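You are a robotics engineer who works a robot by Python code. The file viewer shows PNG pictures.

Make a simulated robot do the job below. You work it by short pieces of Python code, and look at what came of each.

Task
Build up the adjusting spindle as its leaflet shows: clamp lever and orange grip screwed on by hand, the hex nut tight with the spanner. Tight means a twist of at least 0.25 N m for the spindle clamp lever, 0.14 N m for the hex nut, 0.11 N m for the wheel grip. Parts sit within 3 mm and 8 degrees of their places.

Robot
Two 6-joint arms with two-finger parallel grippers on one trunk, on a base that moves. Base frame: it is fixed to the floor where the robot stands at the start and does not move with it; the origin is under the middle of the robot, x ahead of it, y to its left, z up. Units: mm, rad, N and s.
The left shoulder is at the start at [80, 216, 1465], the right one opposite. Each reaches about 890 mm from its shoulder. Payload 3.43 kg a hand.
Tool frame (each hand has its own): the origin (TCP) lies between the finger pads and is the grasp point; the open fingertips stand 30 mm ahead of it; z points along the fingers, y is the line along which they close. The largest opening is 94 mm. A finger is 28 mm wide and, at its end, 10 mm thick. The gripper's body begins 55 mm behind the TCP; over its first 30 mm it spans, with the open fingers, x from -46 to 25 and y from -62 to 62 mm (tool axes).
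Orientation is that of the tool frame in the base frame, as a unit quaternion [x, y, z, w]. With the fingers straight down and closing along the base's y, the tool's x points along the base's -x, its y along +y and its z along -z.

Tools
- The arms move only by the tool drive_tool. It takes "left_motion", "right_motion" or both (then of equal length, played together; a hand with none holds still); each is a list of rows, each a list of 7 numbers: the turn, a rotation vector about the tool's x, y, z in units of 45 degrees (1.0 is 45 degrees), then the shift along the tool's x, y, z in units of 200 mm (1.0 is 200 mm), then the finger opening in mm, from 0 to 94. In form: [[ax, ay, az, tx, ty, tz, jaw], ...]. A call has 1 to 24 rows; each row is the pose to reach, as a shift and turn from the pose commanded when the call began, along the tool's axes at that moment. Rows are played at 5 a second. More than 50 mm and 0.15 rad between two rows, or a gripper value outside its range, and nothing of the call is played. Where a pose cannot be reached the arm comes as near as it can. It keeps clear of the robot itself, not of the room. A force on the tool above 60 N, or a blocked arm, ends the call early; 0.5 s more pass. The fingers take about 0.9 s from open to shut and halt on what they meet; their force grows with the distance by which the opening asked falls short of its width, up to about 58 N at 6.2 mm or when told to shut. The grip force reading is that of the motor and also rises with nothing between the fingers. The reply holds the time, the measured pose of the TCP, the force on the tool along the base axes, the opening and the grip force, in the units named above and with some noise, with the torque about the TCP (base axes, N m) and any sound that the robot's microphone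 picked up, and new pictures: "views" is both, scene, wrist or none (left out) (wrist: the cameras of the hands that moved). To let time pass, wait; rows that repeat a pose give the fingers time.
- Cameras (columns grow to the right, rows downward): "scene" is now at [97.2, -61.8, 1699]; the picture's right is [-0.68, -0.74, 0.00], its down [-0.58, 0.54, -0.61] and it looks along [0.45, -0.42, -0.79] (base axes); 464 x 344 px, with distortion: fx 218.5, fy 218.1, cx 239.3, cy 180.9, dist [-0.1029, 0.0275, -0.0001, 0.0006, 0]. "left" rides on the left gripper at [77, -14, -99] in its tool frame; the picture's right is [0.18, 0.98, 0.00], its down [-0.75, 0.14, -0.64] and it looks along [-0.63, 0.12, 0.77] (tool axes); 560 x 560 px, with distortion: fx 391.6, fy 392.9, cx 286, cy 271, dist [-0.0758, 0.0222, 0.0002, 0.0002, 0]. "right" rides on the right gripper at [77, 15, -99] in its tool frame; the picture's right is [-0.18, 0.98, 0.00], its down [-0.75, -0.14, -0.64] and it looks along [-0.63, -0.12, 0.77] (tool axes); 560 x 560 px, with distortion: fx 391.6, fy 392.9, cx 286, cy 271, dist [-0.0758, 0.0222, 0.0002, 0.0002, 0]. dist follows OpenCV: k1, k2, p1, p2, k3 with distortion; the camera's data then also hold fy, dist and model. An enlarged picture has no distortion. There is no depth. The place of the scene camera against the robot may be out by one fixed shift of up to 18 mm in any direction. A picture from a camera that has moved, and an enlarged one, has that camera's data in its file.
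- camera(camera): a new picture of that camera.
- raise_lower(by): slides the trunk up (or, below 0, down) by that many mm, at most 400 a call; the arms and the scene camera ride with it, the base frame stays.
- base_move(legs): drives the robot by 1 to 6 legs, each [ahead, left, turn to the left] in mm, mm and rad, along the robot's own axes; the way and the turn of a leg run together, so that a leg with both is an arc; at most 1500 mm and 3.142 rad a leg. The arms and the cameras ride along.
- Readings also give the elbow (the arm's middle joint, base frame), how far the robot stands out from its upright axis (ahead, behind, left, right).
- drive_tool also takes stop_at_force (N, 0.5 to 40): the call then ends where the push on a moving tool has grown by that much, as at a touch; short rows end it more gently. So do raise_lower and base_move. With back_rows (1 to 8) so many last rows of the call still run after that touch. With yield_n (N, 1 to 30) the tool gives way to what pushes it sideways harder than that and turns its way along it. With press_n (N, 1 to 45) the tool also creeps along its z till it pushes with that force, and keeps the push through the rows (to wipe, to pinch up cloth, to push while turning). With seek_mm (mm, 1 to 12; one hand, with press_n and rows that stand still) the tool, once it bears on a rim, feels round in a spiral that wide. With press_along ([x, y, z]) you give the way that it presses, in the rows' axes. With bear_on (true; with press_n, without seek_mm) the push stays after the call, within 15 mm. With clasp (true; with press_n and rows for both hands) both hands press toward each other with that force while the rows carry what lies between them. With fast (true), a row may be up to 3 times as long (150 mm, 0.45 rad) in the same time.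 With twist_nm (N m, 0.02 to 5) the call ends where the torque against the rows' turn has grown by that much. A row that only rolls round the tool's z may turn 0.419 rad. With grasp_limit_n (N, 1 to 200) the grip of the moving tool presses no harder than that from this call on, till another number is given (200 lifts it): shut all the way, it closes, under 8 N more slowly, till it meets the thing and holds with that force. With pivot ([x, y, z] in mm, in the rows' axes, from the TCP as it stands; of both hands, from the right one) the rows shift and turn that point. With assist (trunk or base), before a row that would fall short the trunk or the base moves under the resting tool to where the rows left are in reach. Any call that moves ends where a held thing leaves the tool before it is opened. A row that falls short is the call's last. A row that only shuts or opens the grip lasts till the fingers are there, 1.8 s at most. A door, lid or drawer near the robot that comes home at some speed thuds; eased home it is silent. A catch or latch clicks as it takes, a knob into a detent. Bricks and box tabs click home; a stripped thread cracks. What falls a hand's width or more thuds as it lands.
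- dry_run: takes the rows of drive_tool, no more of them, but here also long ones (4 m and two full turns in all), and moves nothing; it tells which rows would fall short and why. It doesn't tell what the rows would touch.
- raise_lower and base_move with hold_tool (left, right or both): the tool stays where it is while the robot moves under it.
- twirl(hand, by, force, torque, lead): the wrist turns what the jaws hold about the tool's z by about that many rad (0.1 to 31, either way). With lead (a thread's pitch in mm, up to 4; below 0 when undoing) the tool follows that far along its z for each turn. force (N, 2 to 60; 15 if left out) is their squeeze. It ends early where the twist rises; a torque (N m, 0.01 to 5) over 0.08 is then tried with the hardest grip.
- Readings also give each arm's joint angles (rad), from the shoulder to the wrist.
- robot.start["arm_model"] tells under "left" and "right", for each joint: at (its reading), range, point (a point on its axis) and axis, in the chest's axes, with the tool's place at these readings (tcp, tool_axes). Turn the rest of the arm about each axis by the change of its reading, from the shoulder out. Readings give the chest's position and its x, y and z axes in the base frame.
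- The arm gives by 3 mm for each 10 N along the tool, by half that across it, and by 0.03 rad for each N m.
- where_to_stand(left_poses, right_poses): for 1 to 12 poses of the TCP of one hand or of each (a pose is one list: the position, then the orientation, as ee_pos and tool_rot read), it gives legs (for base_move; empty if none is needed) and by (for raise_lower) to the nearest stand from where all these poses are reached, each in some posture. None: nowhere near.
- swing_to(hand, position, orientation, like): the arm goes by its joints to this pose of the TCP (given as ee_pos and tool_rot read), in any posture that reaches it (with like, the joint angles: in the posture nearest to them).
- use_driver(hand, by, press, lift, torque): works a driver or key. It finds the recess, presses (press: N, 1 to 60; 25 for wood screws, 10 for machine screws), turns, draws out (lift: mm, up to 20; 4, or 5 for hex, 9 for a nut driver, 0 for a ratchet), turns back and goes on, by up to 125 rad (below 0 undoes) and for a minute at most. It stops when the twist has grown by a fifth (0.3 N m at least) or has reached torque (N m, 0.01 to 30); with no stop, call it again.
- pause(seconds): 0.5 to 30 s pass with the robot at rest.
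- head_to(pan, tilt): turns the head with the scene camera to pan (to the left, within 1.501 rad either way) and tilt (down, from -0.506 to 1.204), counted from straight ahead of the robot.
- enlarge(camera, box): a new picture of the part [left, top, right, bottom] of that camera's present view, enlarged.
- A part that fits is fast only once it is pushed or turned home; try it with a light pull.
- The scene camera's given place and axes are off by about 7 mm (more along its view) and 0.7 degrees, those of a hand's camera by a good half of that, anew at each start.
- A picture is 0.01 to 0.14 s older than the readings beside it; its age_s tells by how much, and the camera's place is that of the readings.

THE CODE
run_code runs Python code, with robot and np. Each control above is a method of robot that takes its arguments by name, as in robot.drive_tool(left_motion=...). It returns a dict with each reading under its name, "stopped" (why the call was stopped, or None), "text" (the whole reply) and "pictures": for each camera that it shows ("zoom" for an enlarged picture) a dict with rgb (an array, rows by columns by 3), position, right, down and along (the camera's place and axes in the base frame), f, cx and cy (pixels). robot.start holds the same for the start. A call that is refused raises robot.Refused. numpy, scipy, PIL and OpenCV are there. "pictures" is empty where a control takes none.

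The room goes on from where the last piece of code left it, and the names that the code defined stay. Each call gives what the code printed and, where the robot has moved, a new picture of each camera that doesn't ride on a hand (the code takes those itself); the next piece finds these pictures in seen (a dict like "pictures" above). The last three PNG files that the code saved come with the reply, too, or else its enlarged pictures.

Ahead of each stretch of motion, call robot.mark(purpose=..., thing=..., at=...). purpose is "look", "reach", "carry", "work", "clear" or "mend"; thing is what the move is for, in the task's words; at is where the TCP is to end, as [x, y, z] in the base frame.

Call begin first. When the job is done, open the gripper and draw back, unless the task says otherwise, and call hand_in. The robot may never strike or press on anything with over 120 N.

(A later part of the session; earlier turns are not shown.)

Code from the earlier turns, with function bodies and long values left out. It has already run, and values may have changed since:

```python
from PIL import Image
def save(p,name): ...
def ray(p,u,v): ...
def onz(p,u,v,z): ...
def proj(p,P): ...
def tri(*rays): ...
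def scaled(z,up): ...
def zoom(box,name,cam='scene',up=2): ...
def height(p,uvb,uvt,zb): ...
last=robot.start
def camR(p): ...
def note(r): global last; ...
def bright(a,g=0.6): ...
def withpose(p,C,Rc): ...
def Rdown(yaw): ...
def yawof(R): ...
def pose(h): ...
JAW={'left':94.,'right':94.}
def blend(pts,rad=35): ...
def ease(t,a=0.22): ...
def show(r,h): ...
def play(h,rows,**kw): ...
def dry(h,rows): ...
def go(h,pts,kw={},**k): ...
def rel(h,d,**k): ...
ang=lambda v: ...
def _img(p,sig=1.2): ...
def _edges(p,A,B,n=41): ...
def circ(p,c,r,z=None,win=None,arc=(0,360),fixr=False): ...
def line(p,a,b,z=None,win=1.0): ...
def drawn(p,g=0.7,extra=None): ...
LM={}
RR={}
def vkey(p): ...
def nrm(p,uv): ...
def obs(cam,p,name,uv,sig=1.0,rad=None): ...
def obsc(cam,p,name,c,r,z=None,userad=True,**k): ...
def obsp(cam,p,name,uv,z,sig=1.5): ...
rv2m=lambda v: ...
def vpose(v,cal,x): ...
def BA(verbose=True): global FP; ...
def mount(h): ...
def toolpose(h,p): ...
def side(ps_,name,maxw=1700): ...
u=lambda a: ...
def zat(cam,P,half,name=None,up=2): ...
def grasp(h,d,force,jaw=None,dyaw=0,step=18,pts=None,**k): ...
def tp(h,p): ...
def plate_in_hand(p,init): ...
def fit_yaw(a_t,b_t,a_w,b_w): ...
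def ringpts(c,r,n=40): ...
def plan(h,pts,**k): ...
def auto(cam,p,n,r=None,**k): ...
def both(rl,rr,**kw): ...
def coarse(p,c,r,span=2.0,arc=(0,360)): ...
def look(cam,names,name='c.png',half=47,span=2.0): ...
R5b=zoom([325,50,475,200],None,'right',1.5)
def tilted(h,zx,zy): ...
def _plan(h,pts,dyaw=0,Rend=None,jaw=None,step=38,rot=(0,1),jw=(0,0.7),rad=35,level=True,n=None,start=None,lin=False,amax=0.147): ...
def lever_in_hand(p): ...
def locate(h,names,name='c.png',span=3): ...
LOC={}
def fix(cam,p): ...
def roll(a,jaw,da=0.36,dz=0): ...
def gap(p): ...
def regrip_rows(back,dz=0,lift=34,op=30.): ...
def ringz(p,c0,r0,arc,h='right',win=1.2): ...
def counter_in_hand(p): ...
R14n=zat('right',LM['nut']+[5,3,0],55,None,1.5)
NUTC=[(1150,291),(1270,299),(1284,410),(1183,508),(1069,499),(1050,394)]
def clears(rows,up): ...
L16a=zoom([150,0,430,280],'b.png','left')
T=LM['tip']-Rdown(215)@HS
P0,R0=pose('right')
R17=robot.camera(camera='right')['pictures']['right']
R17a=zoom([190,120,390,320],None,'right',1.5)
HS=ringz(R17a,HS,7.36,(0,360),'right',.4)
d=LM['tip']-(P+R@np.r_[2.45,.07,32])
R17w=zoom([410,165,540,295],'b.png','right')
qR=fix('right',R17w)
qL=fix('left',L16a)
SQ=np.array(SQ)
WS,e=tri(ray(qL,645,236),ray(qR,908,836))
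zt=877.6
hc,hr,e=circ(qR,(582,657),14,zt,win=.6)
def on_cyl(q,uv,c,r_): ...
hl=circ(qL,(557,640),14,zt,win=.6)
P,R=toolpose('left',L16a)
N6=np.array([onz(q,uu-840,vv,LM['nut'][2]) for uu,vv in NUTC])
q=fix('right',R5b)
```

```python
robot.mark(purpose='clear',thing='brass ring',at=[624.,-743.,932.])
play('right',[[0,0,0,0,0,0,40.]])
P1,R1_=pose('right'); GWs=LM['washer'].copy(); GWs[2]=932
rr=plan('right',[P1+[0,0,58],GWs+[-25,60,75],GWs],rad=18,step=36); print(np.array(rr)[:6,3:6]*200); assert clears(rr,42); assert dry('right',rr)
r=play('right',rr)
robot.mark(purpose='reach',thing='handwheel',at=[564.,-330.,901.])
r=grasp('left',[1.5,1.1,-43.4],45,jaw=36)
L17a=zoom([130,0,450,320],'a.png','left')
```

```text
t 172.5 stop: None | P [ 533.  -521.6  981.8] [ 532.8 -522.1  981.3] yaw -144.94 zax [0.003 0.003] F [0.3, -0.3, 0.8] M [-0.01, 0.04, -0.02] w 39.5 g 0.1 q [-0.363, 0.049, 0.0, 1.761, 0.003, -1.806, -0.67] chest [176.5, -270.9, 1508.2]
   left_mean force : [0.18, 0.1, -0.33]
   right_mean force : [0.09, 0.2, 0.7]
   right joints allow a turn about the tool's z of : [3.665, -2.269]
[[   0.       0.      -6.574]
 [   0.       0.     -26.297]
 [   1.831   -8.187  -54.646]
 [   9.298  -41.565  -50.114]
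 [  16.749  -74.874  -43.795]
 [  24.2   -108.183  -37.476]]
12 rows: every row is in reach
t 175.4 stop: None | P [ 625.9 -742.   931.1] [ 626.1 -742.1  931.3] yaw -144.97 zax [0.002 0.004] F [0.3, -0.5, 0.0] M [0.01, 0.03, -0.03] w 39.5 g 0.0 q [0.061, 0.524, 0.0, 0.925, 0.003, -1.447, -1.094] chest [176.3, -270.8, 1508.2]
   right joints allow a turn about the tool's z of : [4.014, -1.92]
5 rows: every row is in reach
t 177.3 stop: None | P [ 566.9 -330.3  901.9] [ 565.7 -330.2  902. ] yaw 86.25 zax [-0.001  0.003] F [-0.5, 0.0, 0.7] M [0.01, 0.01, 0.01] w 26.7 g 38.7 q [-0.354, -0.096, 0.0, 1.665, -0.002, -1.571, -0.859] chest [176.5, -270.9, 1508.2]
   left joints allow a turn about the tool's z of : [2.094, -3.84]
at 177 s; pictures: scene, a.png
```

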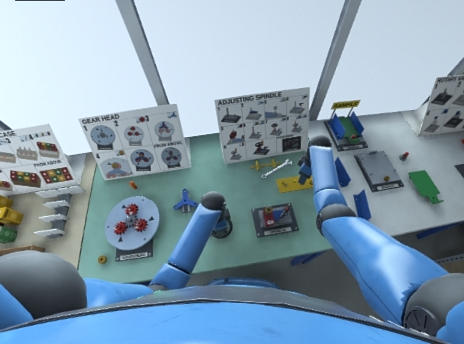

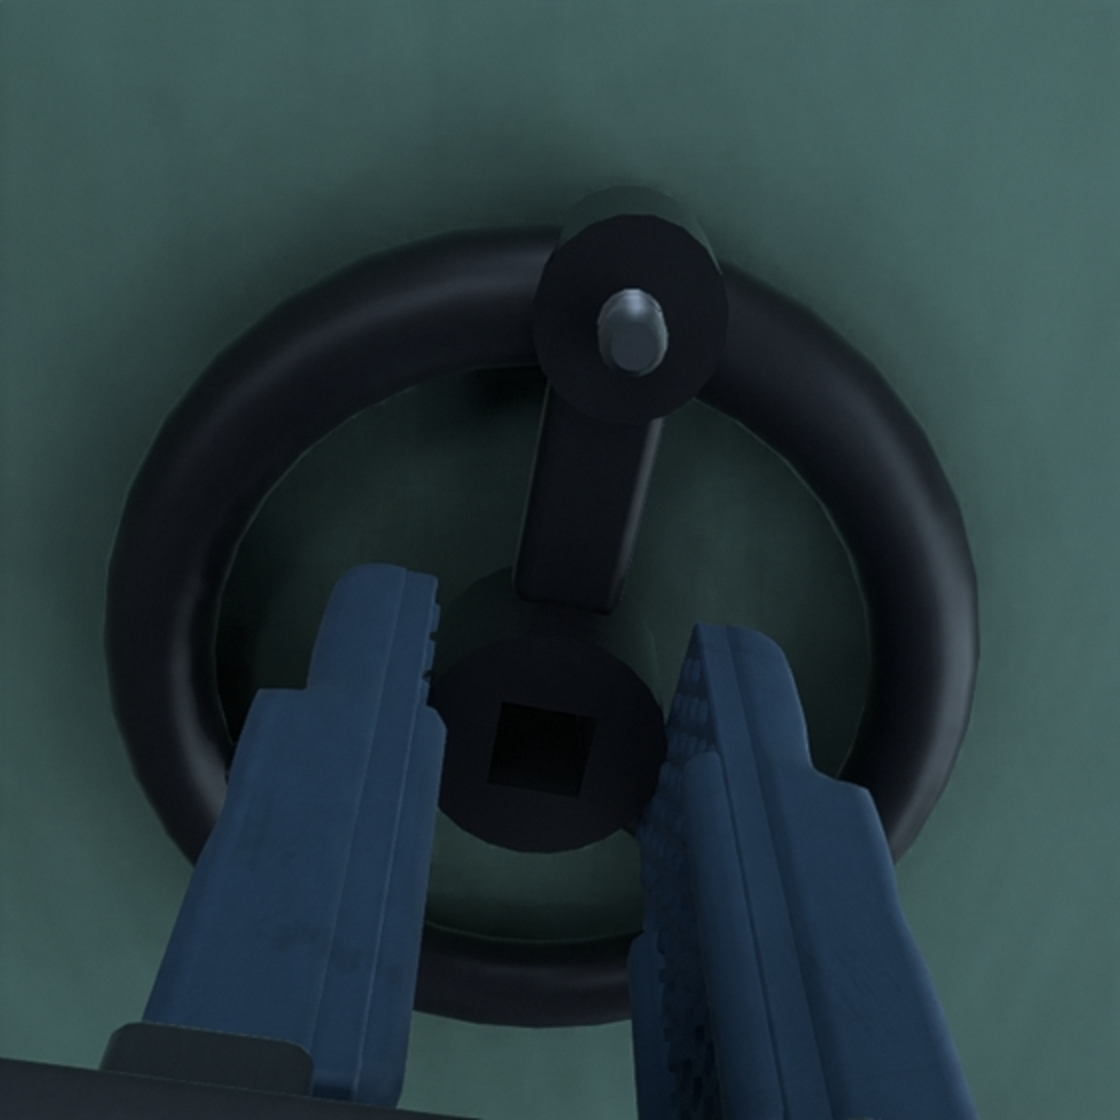

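```python
def wheel_in_hand(p):
    q=tp('left',p); cs=[(502,702),(595,714),(580,797),(487,783)]; z=24.6
    c,r_,e=circ(q,(541,748),13.97,z,win=.5,arc=(130,230),fixr=True); print('hub',c,e)
    Q=[onz(q,*uv,z) for uv in cs]; ls=[line(q,Q[i]*.85+Q[(i+1)%4]*.15,Q[i]*.15+Q[(i+1)%4]*.85,win=.6) for i in range(4)]
    m=[(a+b)/2 for a,b in ls]; ctr=np.array([(m[0][0]+m[2][0])/2,(m[1][1]+m[3][1])/2,z]); print('sq',ctr,m[0][0]-m[2][0],m[1][1]-m[3][1],[round(ang(b-a),1) for a,b in ls])
    s,r_,e=circ(q,(632,346),2.0,21.5,win=.3); print('stud',s,r_,ang(s-ctr),np.linalg.norm((s-ctr)[:2])); return ctr,s
HW=wheel_in_hand(L17a)
yw=fit_yaw(HW[0],HW[1],LM['tip'],LM['stud'])%360; T=LM['tip']-Rdown(yw)@HW[0]; T[2]=1038; print(yw,T)
P0,R0=pose('left')
rl=plan('left',[P0+[0,0,75],T+[18,105,6],T+[0,0,9],T],dyaw=yw-yawof(R0),rot=(.06,1),lin=True,rad=45); dry('left',rl); print(last['right_elbow'])
```

```text
hub [-2.087 -0.119 24.6  ] 0.0256747712828016
sq [-2.046 -0.086 24.6  ] 10.5487929661494 10.563989863276587 [np.float64(90.5), np.float64(-179.6), np.float64(-89.7), np.float64(-0.0)]
stud [42.189  0.051 21.5  ] 2.0384023404704155 0.17736198289245142 44.23585598018039
258.3989043844232 [ 530.285 -524.635 1038.   ]
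22 rows: every row is in reach
[348.5, -598.5, 1209.6]
at 177 s; pictures: scene
```

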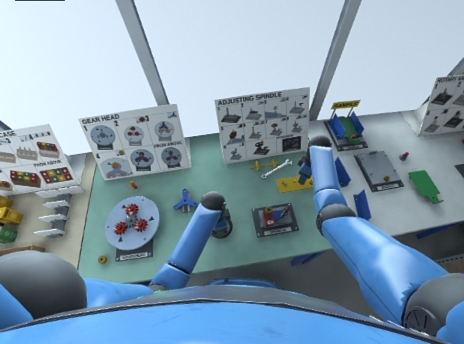

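```python
robot.mark(purpose='carry',thing='handwheel',at=[float(T[0]),float(T[1]),1000.])
rr=plan('right',[[585,-805,950]],n=12)
r=both(rl,rr)
L18=robot.camera(camera='left')['pictures']['left']; save(L18,'b.png'); L18a=zoom([130,0,450,320],None,'left')
HW=wheel_in_hand(L18a); Image.fromarray(drawn(L18a)).save('a.png')
```

```text
22 every row is in reach
t 182.1 stop: None | P [ 530.8 -526.6 1037.4] [ 530.2 -525.9 1037.4] yaw -101.71 zax [-0.003  0.002] F [0.4, 0.7, -0.8] M [-0.01, -0.03, -0.01] w 26.7 g 38.9 q [-0.719, 0.321, 0.0, 1.576, 0.0, -1.901, 2.508] chest [176.7, -271.1, 1508.2]
   left joints allow a turn about the tool's z of : [5.411, -0.349]
   right joints allow a turn about the tool's z of : [4.189, -1.745]
t 182.1 stop: None | P [ 584.9 -806.1  950.8] [ 584.  -806.   950.5] yaw -144.93 zax [0.003 0.003] F [-0.5, 0.3, 0.2] M [0.03, -0.02, 0.0] w 39.5 g 0.1 q [0.206, 0.497, 0.0, 1.028, 0.003, -1.525, -1.237] chest [176.7, -271.1, 1508.2]
   left joints allow a turn about the tool's z of : [5.411, -0.349]
   right joints allow a turn about the tool's z of : [4.189, -1.745]
hub [-2.098 -0.124 24.6  ] 0.03016943017362106
sq [-2.001 -0.108 24.6  ] 10.687845329413584 10.52585596555588 [np.float64(90.6), np.float64(179.5), np.float64(-89.6), np.float64(0.1)]
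stud [42.15   0.066 21.5  ] 2.0294925389722516 0.2263511396313399 44.15191595520806
at 182 s; pictures: scene, b.png, a.png
```

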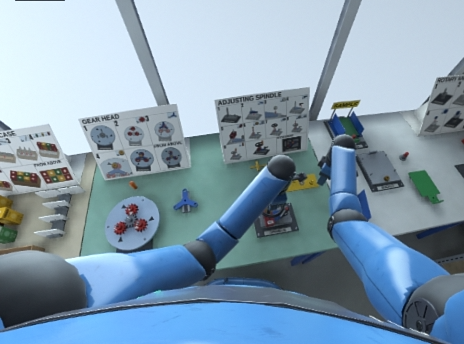

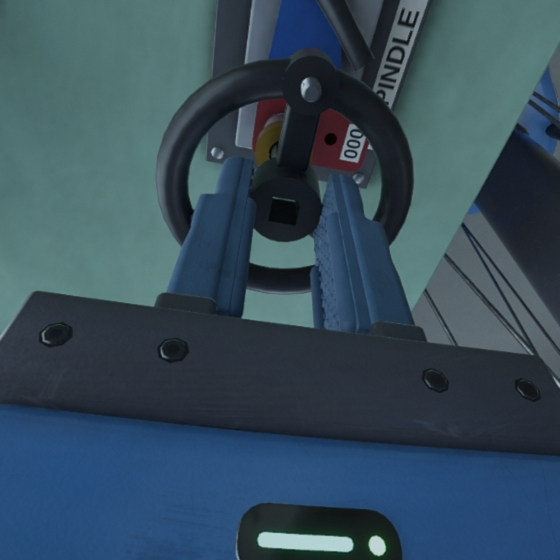

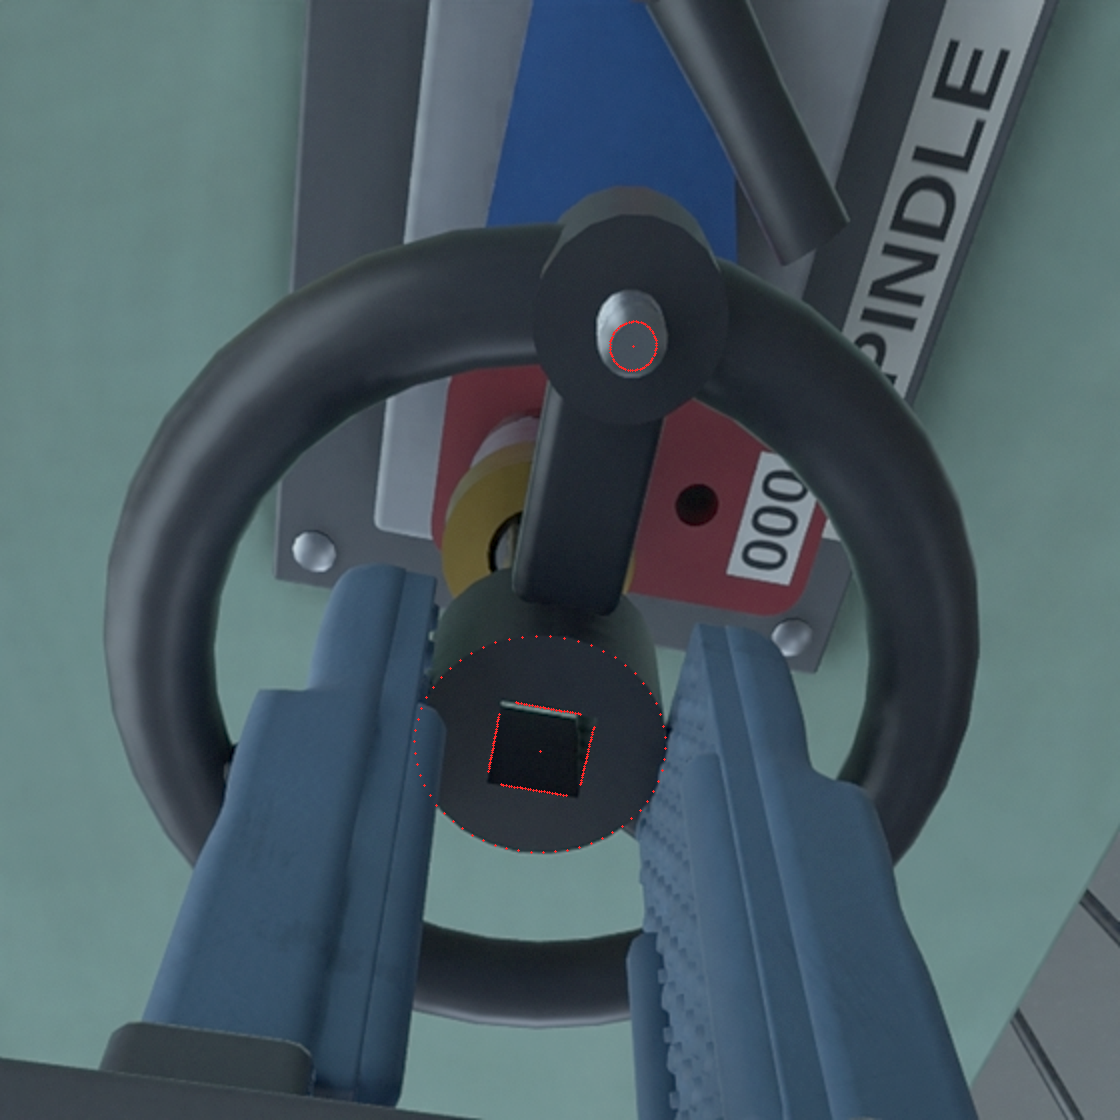

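```python
P,R=locate('left',['rivFL','rivNL'],'b.png')
HWc=np.array([-2.05,-.05,42.5]); d=LM['tip']-(P+R@HWc); dy=(ang(LM['stud']-LM['tip'])+0.2)-yawof(R); print(d,dy)
assert np.linalg.norm(d[:2])<3
r=rel('left',[[d[0],d[1],-4],[d[0],d[1],-40]],dyaw=dy,rot=(0,.3),step=4,rad=8,kw=dict(stop_at_force=6))
P,R=locate('left',['rivFL'],'c.png'); print(LM['tip']-(P+R@HWc))
L19a=zoom([130,0,450,320],'a.png','left')
```

```text
rivFL r 4.44 e 0.037 moved [ 3.1 15.4]
   rivNL r 4.43 e 0.034 moved [-0.7 13.4]
located [ 529.6  -526.61 1037.06] yaw -101.74 [-0.001  0.002] res [0.6 0.3]
[ 0.757  1.879 -6.15 ] 0.15719530824713956
13 rows: every row is in reach
t 185.6 stop: stopped in row 13 (left hand): the force on the tool changed by as much as was asked; the commanded pose now lies on the row's line, as far along as the tool got | P [ 532.3 -523.8  998.9] [ 531.6 -523.3  999.1] yaw -101.44 zax [-0.001  0.005] F [0.1, 0.0, 0.7] M [-0.03, -0.07, -0.02] w 26.7 g 38.2 q [-0.716, 0.3, 0.0, 1.487, 0.0, -1.791, 2.51] chest [176.3, -271.0, 1508.2]
   left joints allow a turn about the tool's z of : [5.411, -0.349]
   stopped in row 13 (left hand) : the force on the tool changed by as much as was asked; the commanded pose now lies on the row's line, as far along as the tool got
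   rivFL r 4.45 e 0.026 moved [-4.4 14.4]
located [ 530.31 -524.07  998.92] yaw -101.44 [-0.001  0.004] res [0.6]
[ 0.064 -0.766 31.983]
at 186 s; pictures: scene, b.png, c.png, a.png
```

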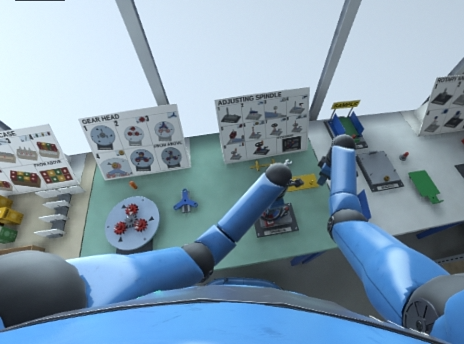

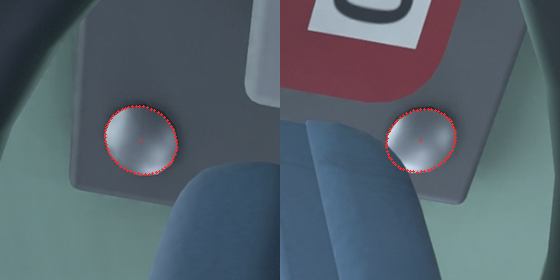

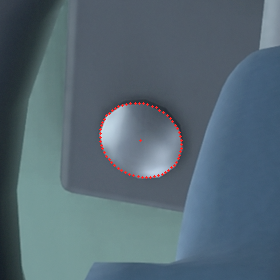

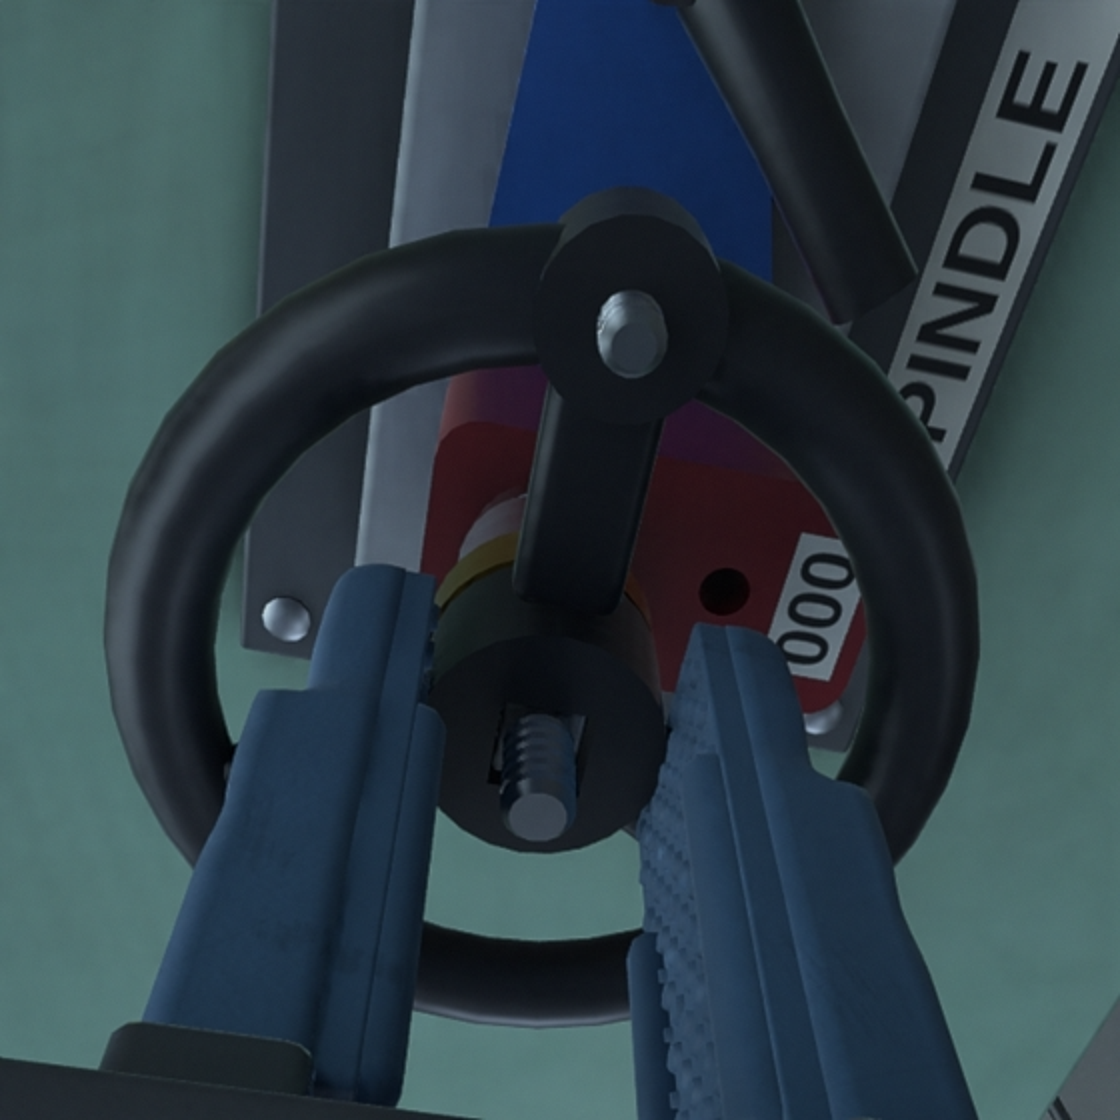

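```python
robot.mark(purpose='clear',thing='handwheel',at=[531.,-524.,1040.])
play('left',[[0,0,0,0,0,0,40.]])
robot.mark(purpose='reach',thing='washer',at=[624.4,-743.2,893.5])
P0,R0=pose('left'); GG=LM['grip'].copy(); GG[2]=962
rl=plan('left',[P0+[0,0,48],[740,-290,1030],GG+[-12,-25,50],GG],rad=20,step=42); assert clears(rl,26)
GWs[2]=920
rr=plan('right',[GWs+[-4,-6,14],GWs],n=9); rr=[[0,0,0,0,0,0,JAW['right']]]*(len(rl)-9)+rr
r=both(rl,rr)
L20=robot.camera(camera='left')['pictures']['left']; R19=robot.camera(camera='right')['pictures']['right']; side([L20,R19],'a.png')
P,R=locate('right',['washer','nut','peg1'],'b.png',span=2.5); print(LM['washer']-P)
zoom([246,192,306,237],'c.png')
```

```text
t 186.3 stop: None | P [ 532.5 -523.9  998.5] [ 531.8 -523.4  998.7] yaw -101.44 zax [-0.001  0.005] F [-0.4, 0.6, 0.2] M [-0.02, -0.03, -0.03] w 40.5 g 0.1 q [-0.716, 0.3, 0.0, 1.485, 0.0, -1.789, 2.51] chest [176.5, -271.0, 1508.2]
   left_mean force : [0.02, 0.13, 0.71]
   right_mean force : [-0.25, -0.29, -0.01]
   left joints allow a turn about the tool's z of : [5.411, -0.349]
21 every row is in reach
t 191.1 stop: None | P [885.2 -18.2 964.1] [884.9 -18.5 964.4] yaw -101.46 zax [-0.001  0.005] F [-1.0, -0.1, -1.0] M [0.0, 0.0, 0.01] w 40.5 g 0.1 q [0.579, 0.623, 0.0, 0.859, -0.003, -1.482, 1.215] chest [176.6, -271.0, 1508.2]
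   left joints allow a turn about the tool's z of : [4.189, -1.745]
   right joints allow a turn about the tool's z of : [4.014, -1.92]
t 191.1 stop: None | P [ 624.6 -741.5  920.5] [ 624.7 -742.6  920.7] yaw -144.91 zax [0.002 0.002] F [-0.5, -0.5, -0.5] M [-0.01, 0.03, 0.01] w 39.5 g 0.0 q [0.061, 0.532, 0.0, 0.873, 0.003, -1.403, -1.094] chest [176.6, -271.0, 1508.2]
   left joints allow a turn about the tool's z of : [4.189, -1.745]
   right joints allow a turn about the tool's z of : [4.014, -1.92]
   washer r 4.32 e 0.009 moved [-8.1  0.5]
   nut r 4.24 e 0.034 moved [26.3  2.2]
   peg1 r 2.37 e 0.035 moved [14.5  6.6]
located [ 626.21 -743.    918.03] yaw -145.22 [0.003 0.004] res [4.3 8.2 0.2]
[ -1.858  -0.243 -51.778]
at 191 s; pictures: scene, a.png, b.png, c.png
```

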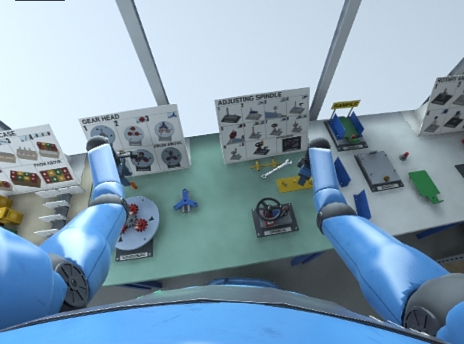

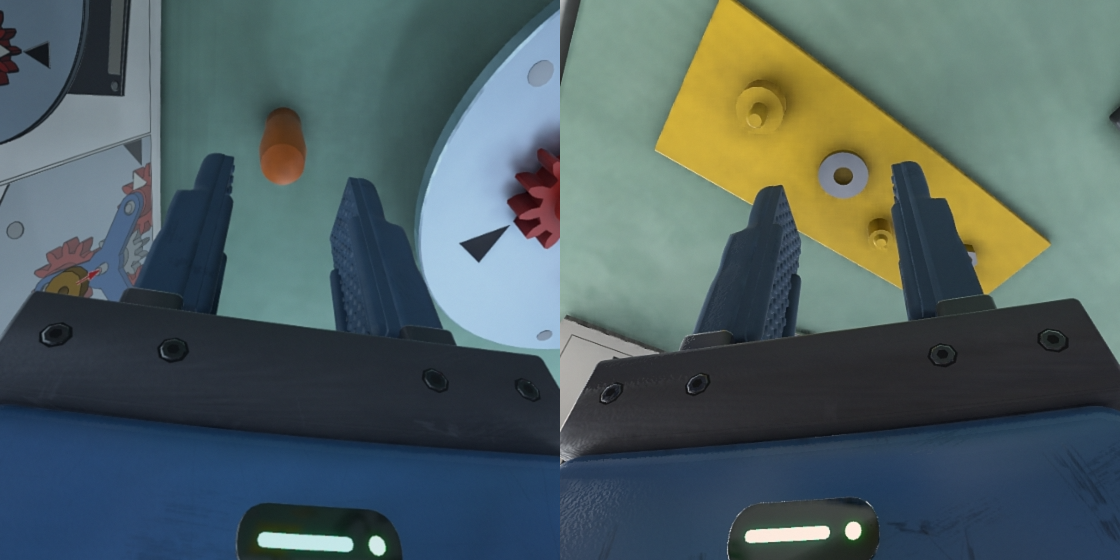

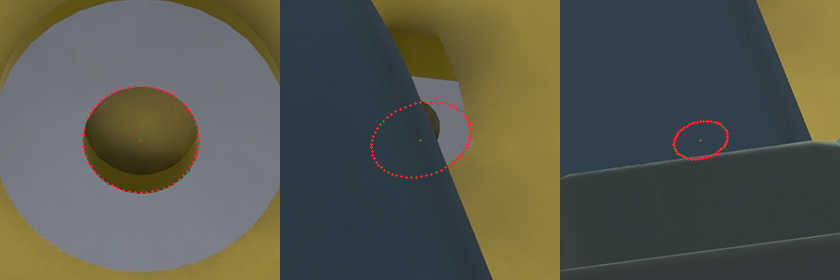

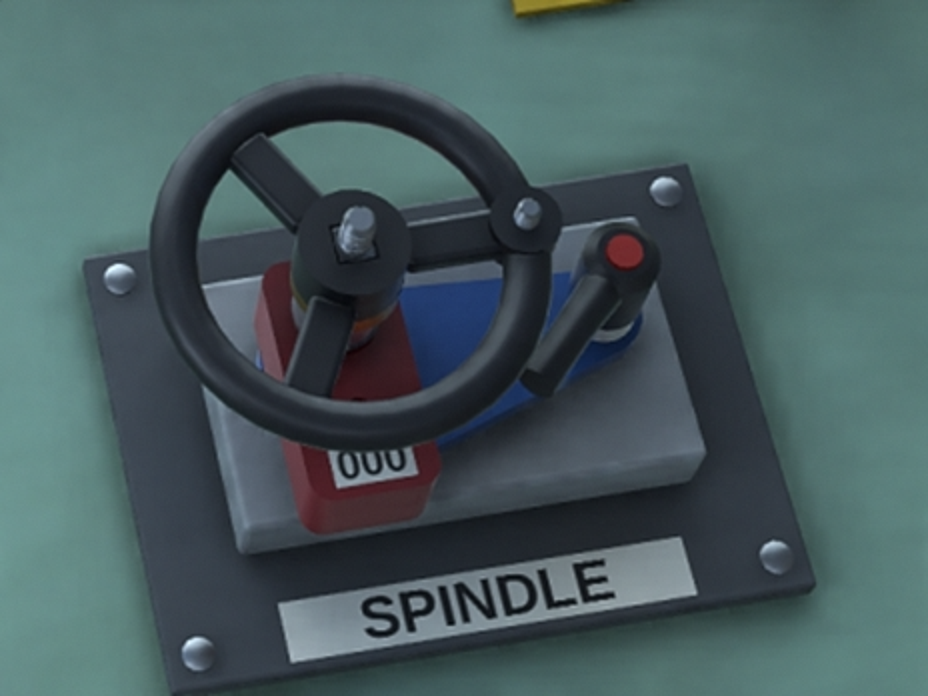

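```python
LOC.pop(vkey(R19),None)
R19a=zoom([200,90,370,260],None,'right',1.5); q=tp('right',R19a)
cw=ringz(R19a,coarse(q,[0,0,54.5],11.05,2.5),11.03,(0,360),'right',.4); P,R=pose('right'); d=R@cw; print(d)
assert abs(d[2]+54.5)<2 and np.linalg.norm(d[:2])<3
r=rel('right',[[d[0],d[1],-10],[d[0],d[1],-29.5]],jaw=30,step=5,rad=8,kw=dict(stop_at_force=3))
R20a=zoom([200,120,370,290],'a.png','right',1.5); cw=ringz(R20a,coarse(tp('right',R20a),[0,0,27],11.05,2.5),11.03,(0,360),'right',.4)
```

```text
ring r 11.03 [ 0.825  0.074 53.999] e 0.020
[ -0.593  -0.299 -54.002]
8 rows: every row is in reach
t 193.3 stop: stopped in row 8 (right hand): the force on the tool changed by as much as was asked; the commanded pose now lies on the row's line, as far along as the tool got | P [ 624.5 -742.5  894.2] [ 624.4 -743.1  893.9] yaw -145.09 zax [-0.001  0.005] F [0.0, -0.7, 1.0] M [-0.04, 0.0, 0.01] w 29.6 g 0.0 q [0.063, 0.576, 0.0, 0.71, 0.003, -1.288, -1.094] chest [176.7, -270.8, 1508.2]
   right joints allow a turn about the tool's z of : [4.014, -1.92]
   stopped in row 8 (right hand) : the force on the tool changed by as much as was asked; the commanded pose now lies on the row's line, as far along as the tool got
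   ring r 11.03 [-0.663 -0.561 27.615] e 0.020
at 193 s; pictures: scene, a.png
```

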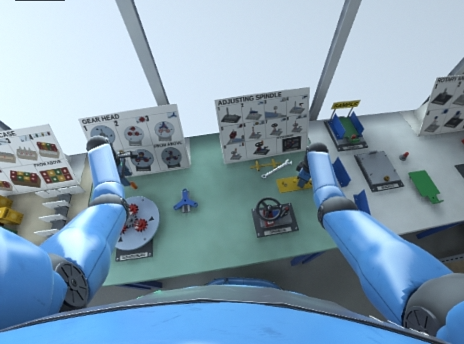

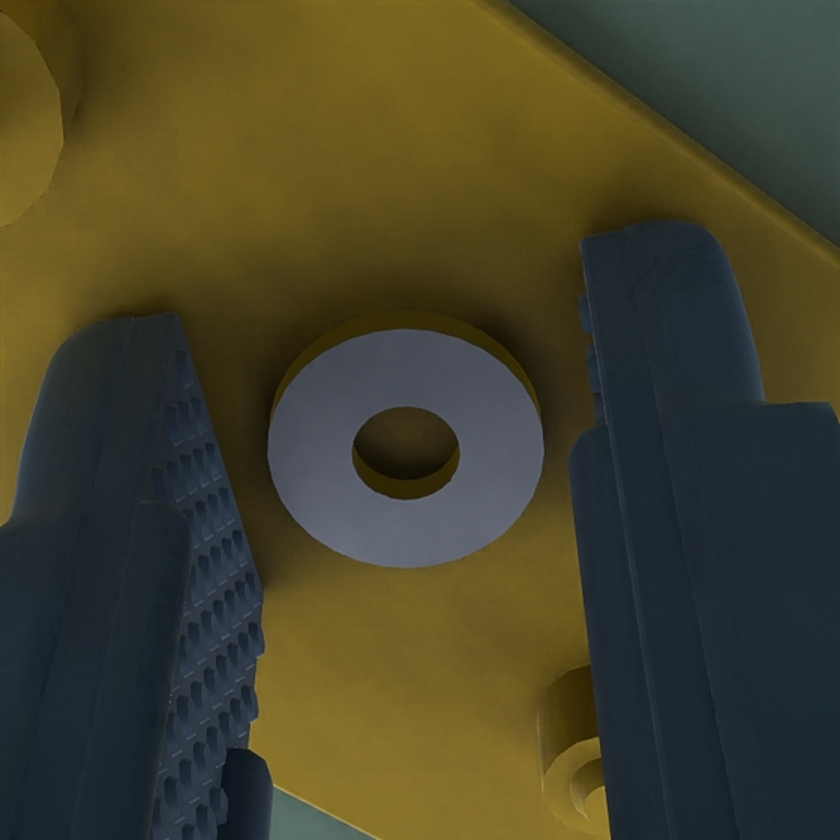

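```python
r=play('right',[[0,0,0,0,0,0,0.]],grasp_limit_n=15)
R21a=zoom([200,120,370,290],'a.png','right',1.5); HS=ringz(R21a,coarse(tp('right',R21a),[0,0,27.3],11.03,2.5),11.03,(150,390),'right',.4)
assert 19.5<r['right_width']<23
T=LM['tip']-Rdown(215)@HS; T[2]=1029
robot.mark(purpose='carry',thing='washer',at=[float(T[0]),float(T[1]),1005.5])
P0,R0=pose('right')
r=go('right',[P0+[0,0,75],T+[48,-112,8],T+[0,0,8],T],rad=50,step=34)
R22=robot.camera(camera='right')['pictures']['right']; R22a=zoom([200,120,370,290],None,'right',1.5); side([R22,R22a],'b.png')
HS=ringz(R22a,HS,11.03,(150,390),'right',.5)
P,R=locate('right',['rivNL','labFL','rivFR','nut'],'c.png')
print(LM['tip']-(P+R@np.r_[HS[:2],30.3]))
```

```text
t 194.6 stop: None | P [ 624.5 -742.5  894.1] [ 623.5 -742.5  894. ] yaw -145.02 zax [-0.003  0.004] F [0.3, -0.8, 1.0] M [0.0, -0.01, 0.0] w 20.5 g 15.5 q [0.061, 0.576, 0.0, 0.709, 0.0, -1.288, -1.093] chest [176.6, -270.9, 1508.2]
   left_mean force : [-0.41, -0.05, -0.08]
   right_mean force : [-0.48, -0.04, 1.01]
   right joints allow a turn about the tool's z of : [4.014, -1.92]
   ring r 11.03 [-0.745 -0.06  27.551] e 0.021
13 rows: every row is in reach
t 197.7 stop: None | P [ 530.5 -523.2 1029.5] [ 530.4 -523.6 1029.6] yaw -145.02 zax [-0.003  0.002] F [0.4, 0.1, -0.2] M [-0.02, -0.01, -0.03] w 20.5 g 15.1 q [-0.358, 0.07, 0.0, 1.888, 0.002, -1.96, -0.674] chest [176.9, -271.0, 1508.2]
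   right joints allow a turn about the tool's z of : [3.665, -2.269]
   ring r 11.03 [-0.883 -0.067 27.708] e 0.021
   rivNL r 4.43 e 0.034 moved [-5.9  5. ]
   labFL moved [-7.1  8.1]
   rivFR r 4.44 e 0.028 moved [-3.   9.5]
   nut r 4.29 e 0.023 moved [-0.3  8.8]
located [ 529.39 -523.87 1029.78] yaw -145.02 [-0.002  0.003] res [0.6 0.4 0.1 0.6]
[  0.705   0.667 -11.072]
at 198 s; pictures: scene, a.png, b.png, c.png
```

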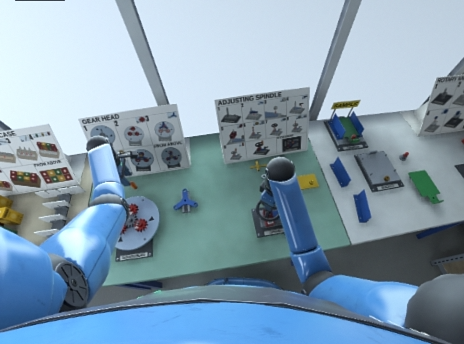

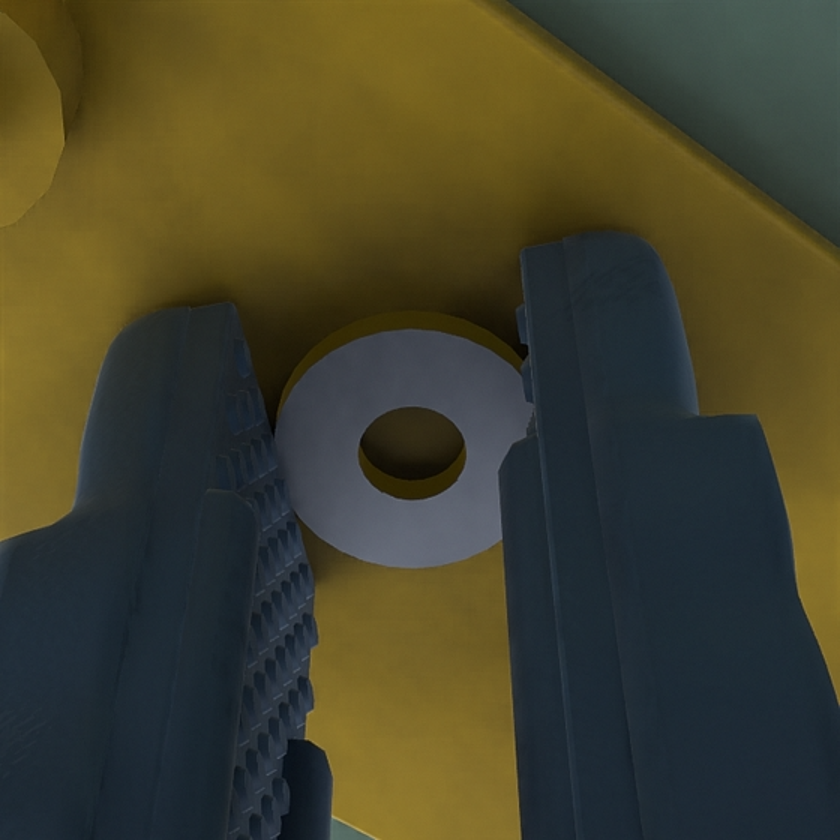

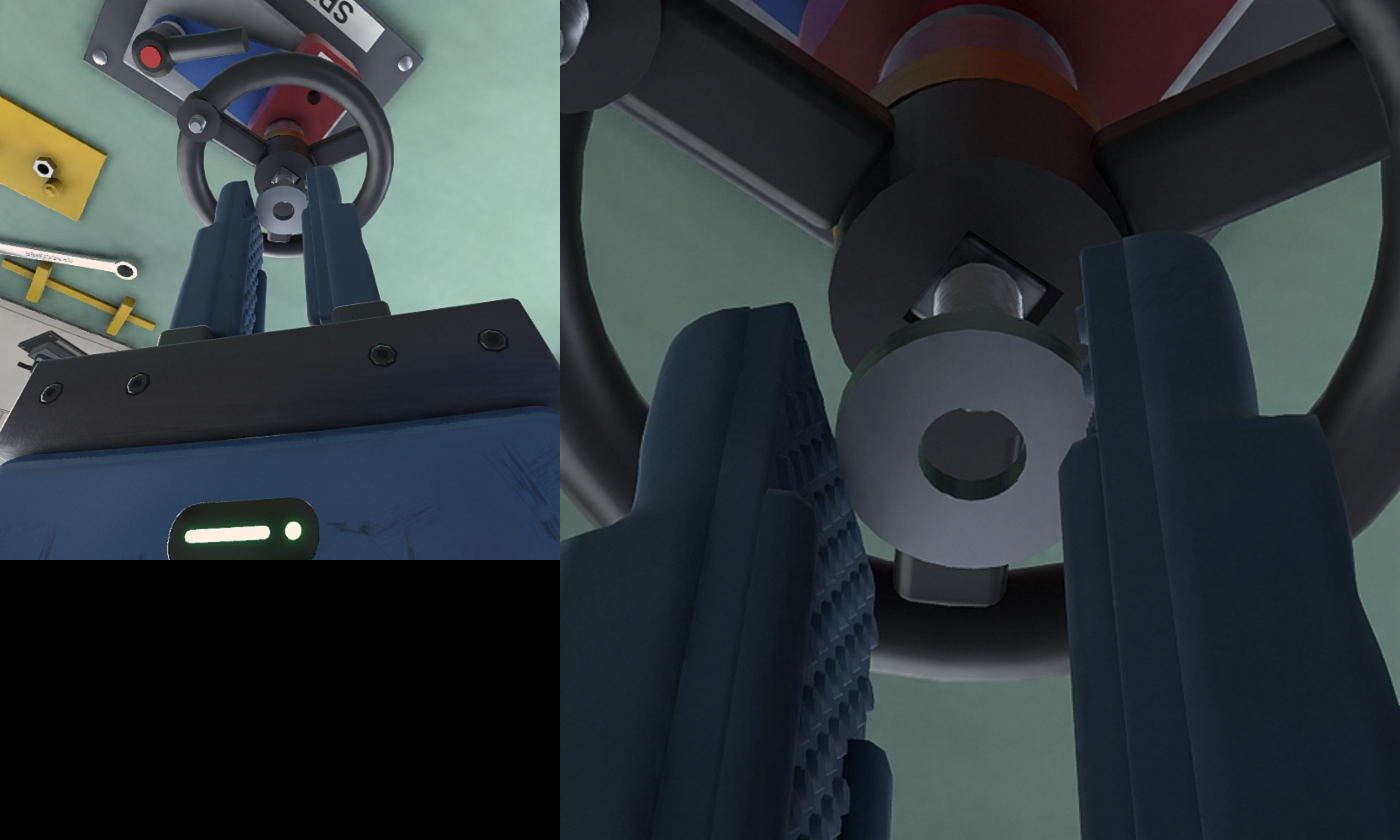

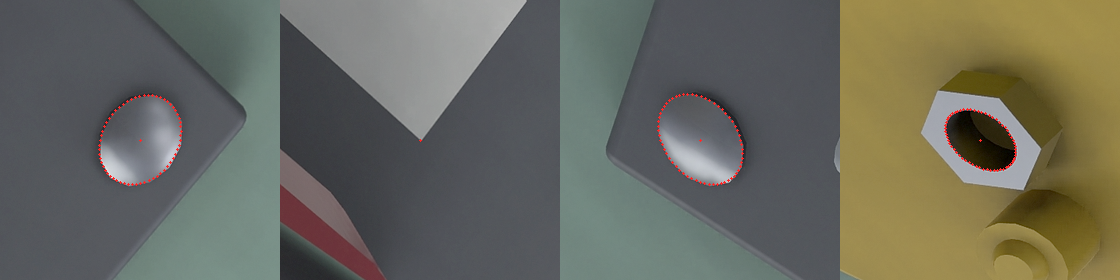

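```python
HSb=np.array([-0.7,-0.05,30.4])
r=rel('right',[[0.75,0.7,-9]],step=6)
P,R=locate('right',['rivNL','labFL','rivFR','nut'],'c.png'); d=LM['tip']-(P+R@HSb); print(d)
assert np.linalg.norm(d[:2])<1.2
r=rel('right',[[d[0],d[1],-1.5],[d[0],d[1],d[2]-15]],step=3,rad=3,kw=dict(stop_at_force=3))
R23a=zoom([200,120,370,290],'a.png','right',1.5)
```

```text
2 rows: every row is in reach
t 198.3 stop: None | P [ 530.5 -522.1 1021.3] [ 530.7 -522.5 1021.7] yaw -145.06 zax [-0.002  0.002] F [0.0, 0.3, -0.1] M [0.01, -0.01, 0.0] w 20.5 g 14.8 q [-0.361, 0.063, 0.0, 1.868, 0.002, -1.934, -0.67] chest [176.7, -270.9, 1508.2]
   right joints allow a turn about the tool's z of : [3.665, -2.269]
   rivNL r 4.45 e 0.032 moved [-8.7 10.5]
   labFL moved [-10.1  13.3]
   rivFR r 4.45 e 0.024 moved [-10.5  12.2]
   nut r 4.31 e 0.023 moved [-8.1 12. ]
located [ 529.57 -522.52 1021.28] yaw -145.04 [-0.003  0.003] res [0.6 0.3 0.4 0.5]
[ 0.7   -0.589 -2.463]
8 rows: every row is in reach
t 199.5 stop: stopped in row 4 (right hand): the force on the tool changed by as much as was asked; the commanded pose now lies on the row's line, as far along as the tool got | P [ 532.6 -523.2 1018.1] [ 532.3 -523.1 1018.1] yaw -145.06 zax [-0.003  0.003] F [-0.7, -0.7, -0.5] M [-0.03, -0.01, 0.0] w 20.5 g 15.1 q [-0.358, 0.065, 0.0, 1.857, 0.002, -1.923, -0.672] chest [176.6, -270.8, 1508.2]
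   right joints allow a turn about the tool's z of : [3.665, -2.269]
   stopped in row 4 (right hand) : the force on the tool changed by as much as was asked; the commanded pose now lies on the row's line, as far along as the tool got
at 200 s; pictures: scene, c.png, a.png
```

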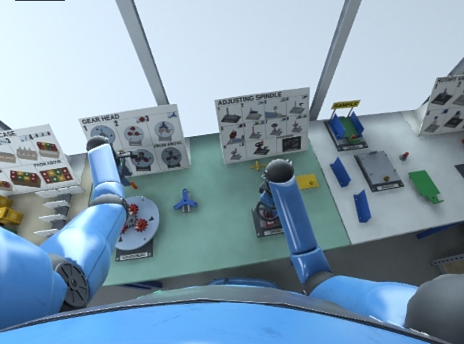

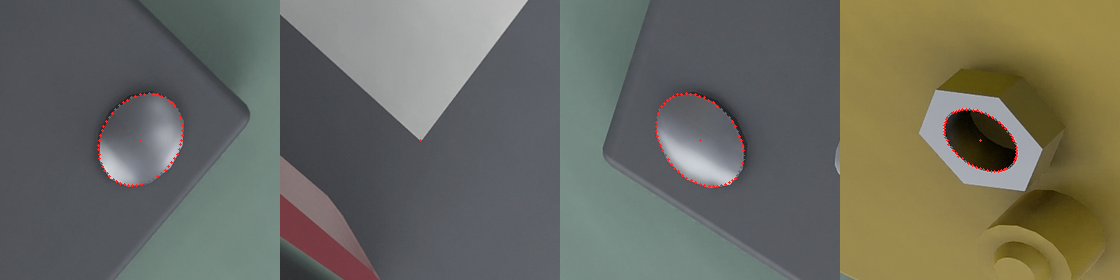

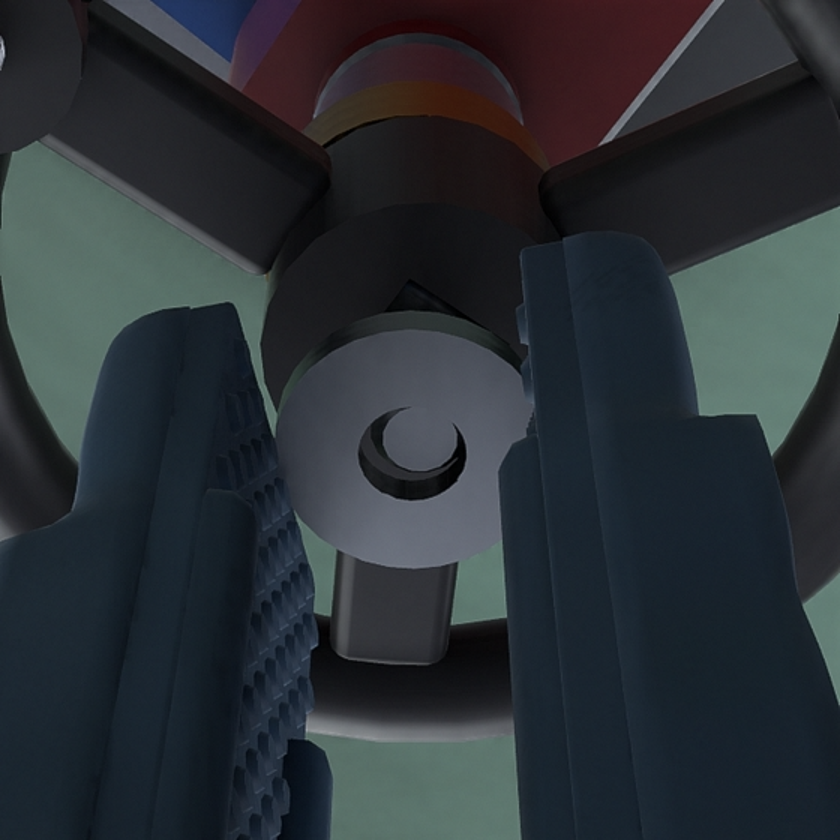

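```python
q=tp('right',R23a); c,r_,e=circ(q,(420,438),2.97,29.7,win=.25); print(c,r_,e)
d=pose('right')[1]@((c-HSb)*[1,1,0]); print(d); d*=0.6
r=rel('right',[[d[0],d[1],-.5],[d[0],d[1],-14.5]],step=2.5,rad=3,kw=dict(stop_at_force=6))
R24a=zoom([200,120,370,290],'a.png','right',1.5)
```

```text
[-0.792  0.561 29.7  ] 2.9937749119750134 0.022912758835306857
[-0.274  0.554  0.002]
8 rows: every row is in reach
t 201.9 stop: stopped in row 8 (right hand): the force on the tool changed by as much as was asked; the commanded pose now lies on the row's line, as far along as the tool got | P [ 532.2 -523.4 1006.3] [ 531.4 -523.5 1005.5] yaw -144.98 zax [-0.002  0.   ] F [0.3, -0.4, 0.8] M [-0.02, -0.03, 0.01] w 20.5 g 14.9 q [-0.36, 0.058, 0.0, 1.826, 0.002, -1.887, -0.672] chest [176.4, -270.8, 1508.2]
   right joints allow a turn about the tool's z of : [3.665, -2.269]
   stopped in row 8 (right hand) : the force on the tool changed by as much as was asked; the commanded pose now lies on the row's line, as far along as the tool got
at 202 s; pictures: scene, a.png
```

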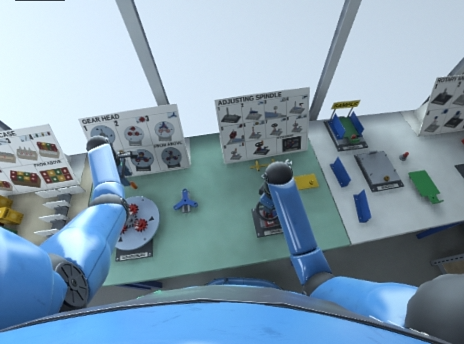

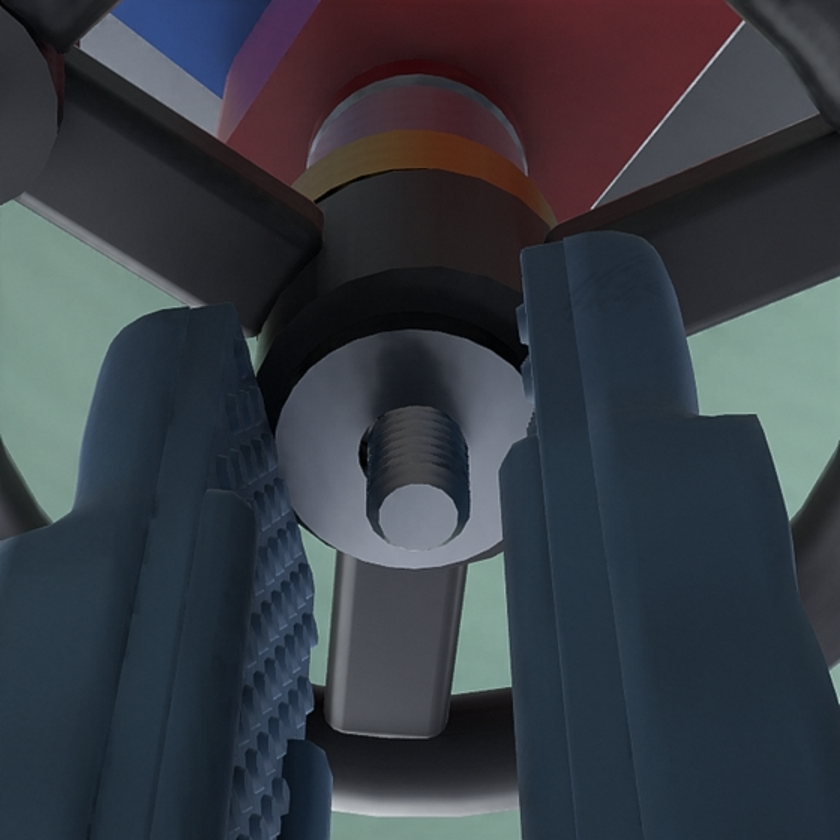

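```python
robot.mark(purpose='clear',thing='washer',at=[531.,-523.,1040.])
play('right',[[0,0,0,0,0,-0.5/200,29.]])
GN=LM['nut']+7*u(225.5); GN[2]=920
robot.mark(purpose='reach',thing='hex nut',at=[float(GN[0]),float(GN[1]),894.5])
P1,R1_=pose('right')
rr=plan('right',[P1+[0,0,36],GN+[-25,35,75],GN],dyaw=225.5-yawof(R1_)%360,rad=16,step=34,jaw=26); print(np.array(rr)[:6,3:6]*200); assert dry('right',rr)
r=play('right',rr)
R25a=zoom([200,100,370,270],None,'right',2); q=tp('right',R25a)
cn=ringz(R25a,coarse(q,[-7,0,50],4.3,3),4.3,(0,360),'right',.3); Image.fromarray(drawn(R25a)).save('a.png')
```

```text
t 202.6 stop: None | P [ 533.2 -523.2 1005.4] [ 532.6 -523.7 1005.9] yaw -145.06 zax [-0.002  0.001] F [-0.3, -0.1, 0.3] M [0.03, 0.0, -0.01] w 28.7 g 0.1 q [-0.358, 0.061, 0.0, 1.824, 0.002, -1.887, -0.672] chest [176.7, -270.8, 1508.2]
   right joints allow a turn about the tool's z of : [3.665, -2.269]
[[   0.       0.      -7.559]
 [   0.026   -2.683  -29.649]
 [   0.323  -33.758  -24.606]
 [   0.624  -65.272  -13.97 ]
 [   0.926  -96.786   -3.334]
 [   1.223 -128.212    7.537]]
10 rows: every row is in reach
t 205.1 stop: None | P [ 636.6 -673.3  920.1] [ 637.  -673.1  920.2] yaw -134.40 zax [0.006 0.007] F [-0.6, -0.3, -0.2] M [0.01, 0.02, 0.03] w 25.6 g 0.0 q [-0.07, 0.461, 0.0, 0.993, 0.009, -1.452, -1.148] chest [176.6, -270.8, 1508.3]
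   right joints allow a turn about the tool's z of : [4.014, -1.745]
   ring r 4.3 [-7.165 -0.332 52.085] e 0.010
at 205 s; pictures: scene, a.png
```

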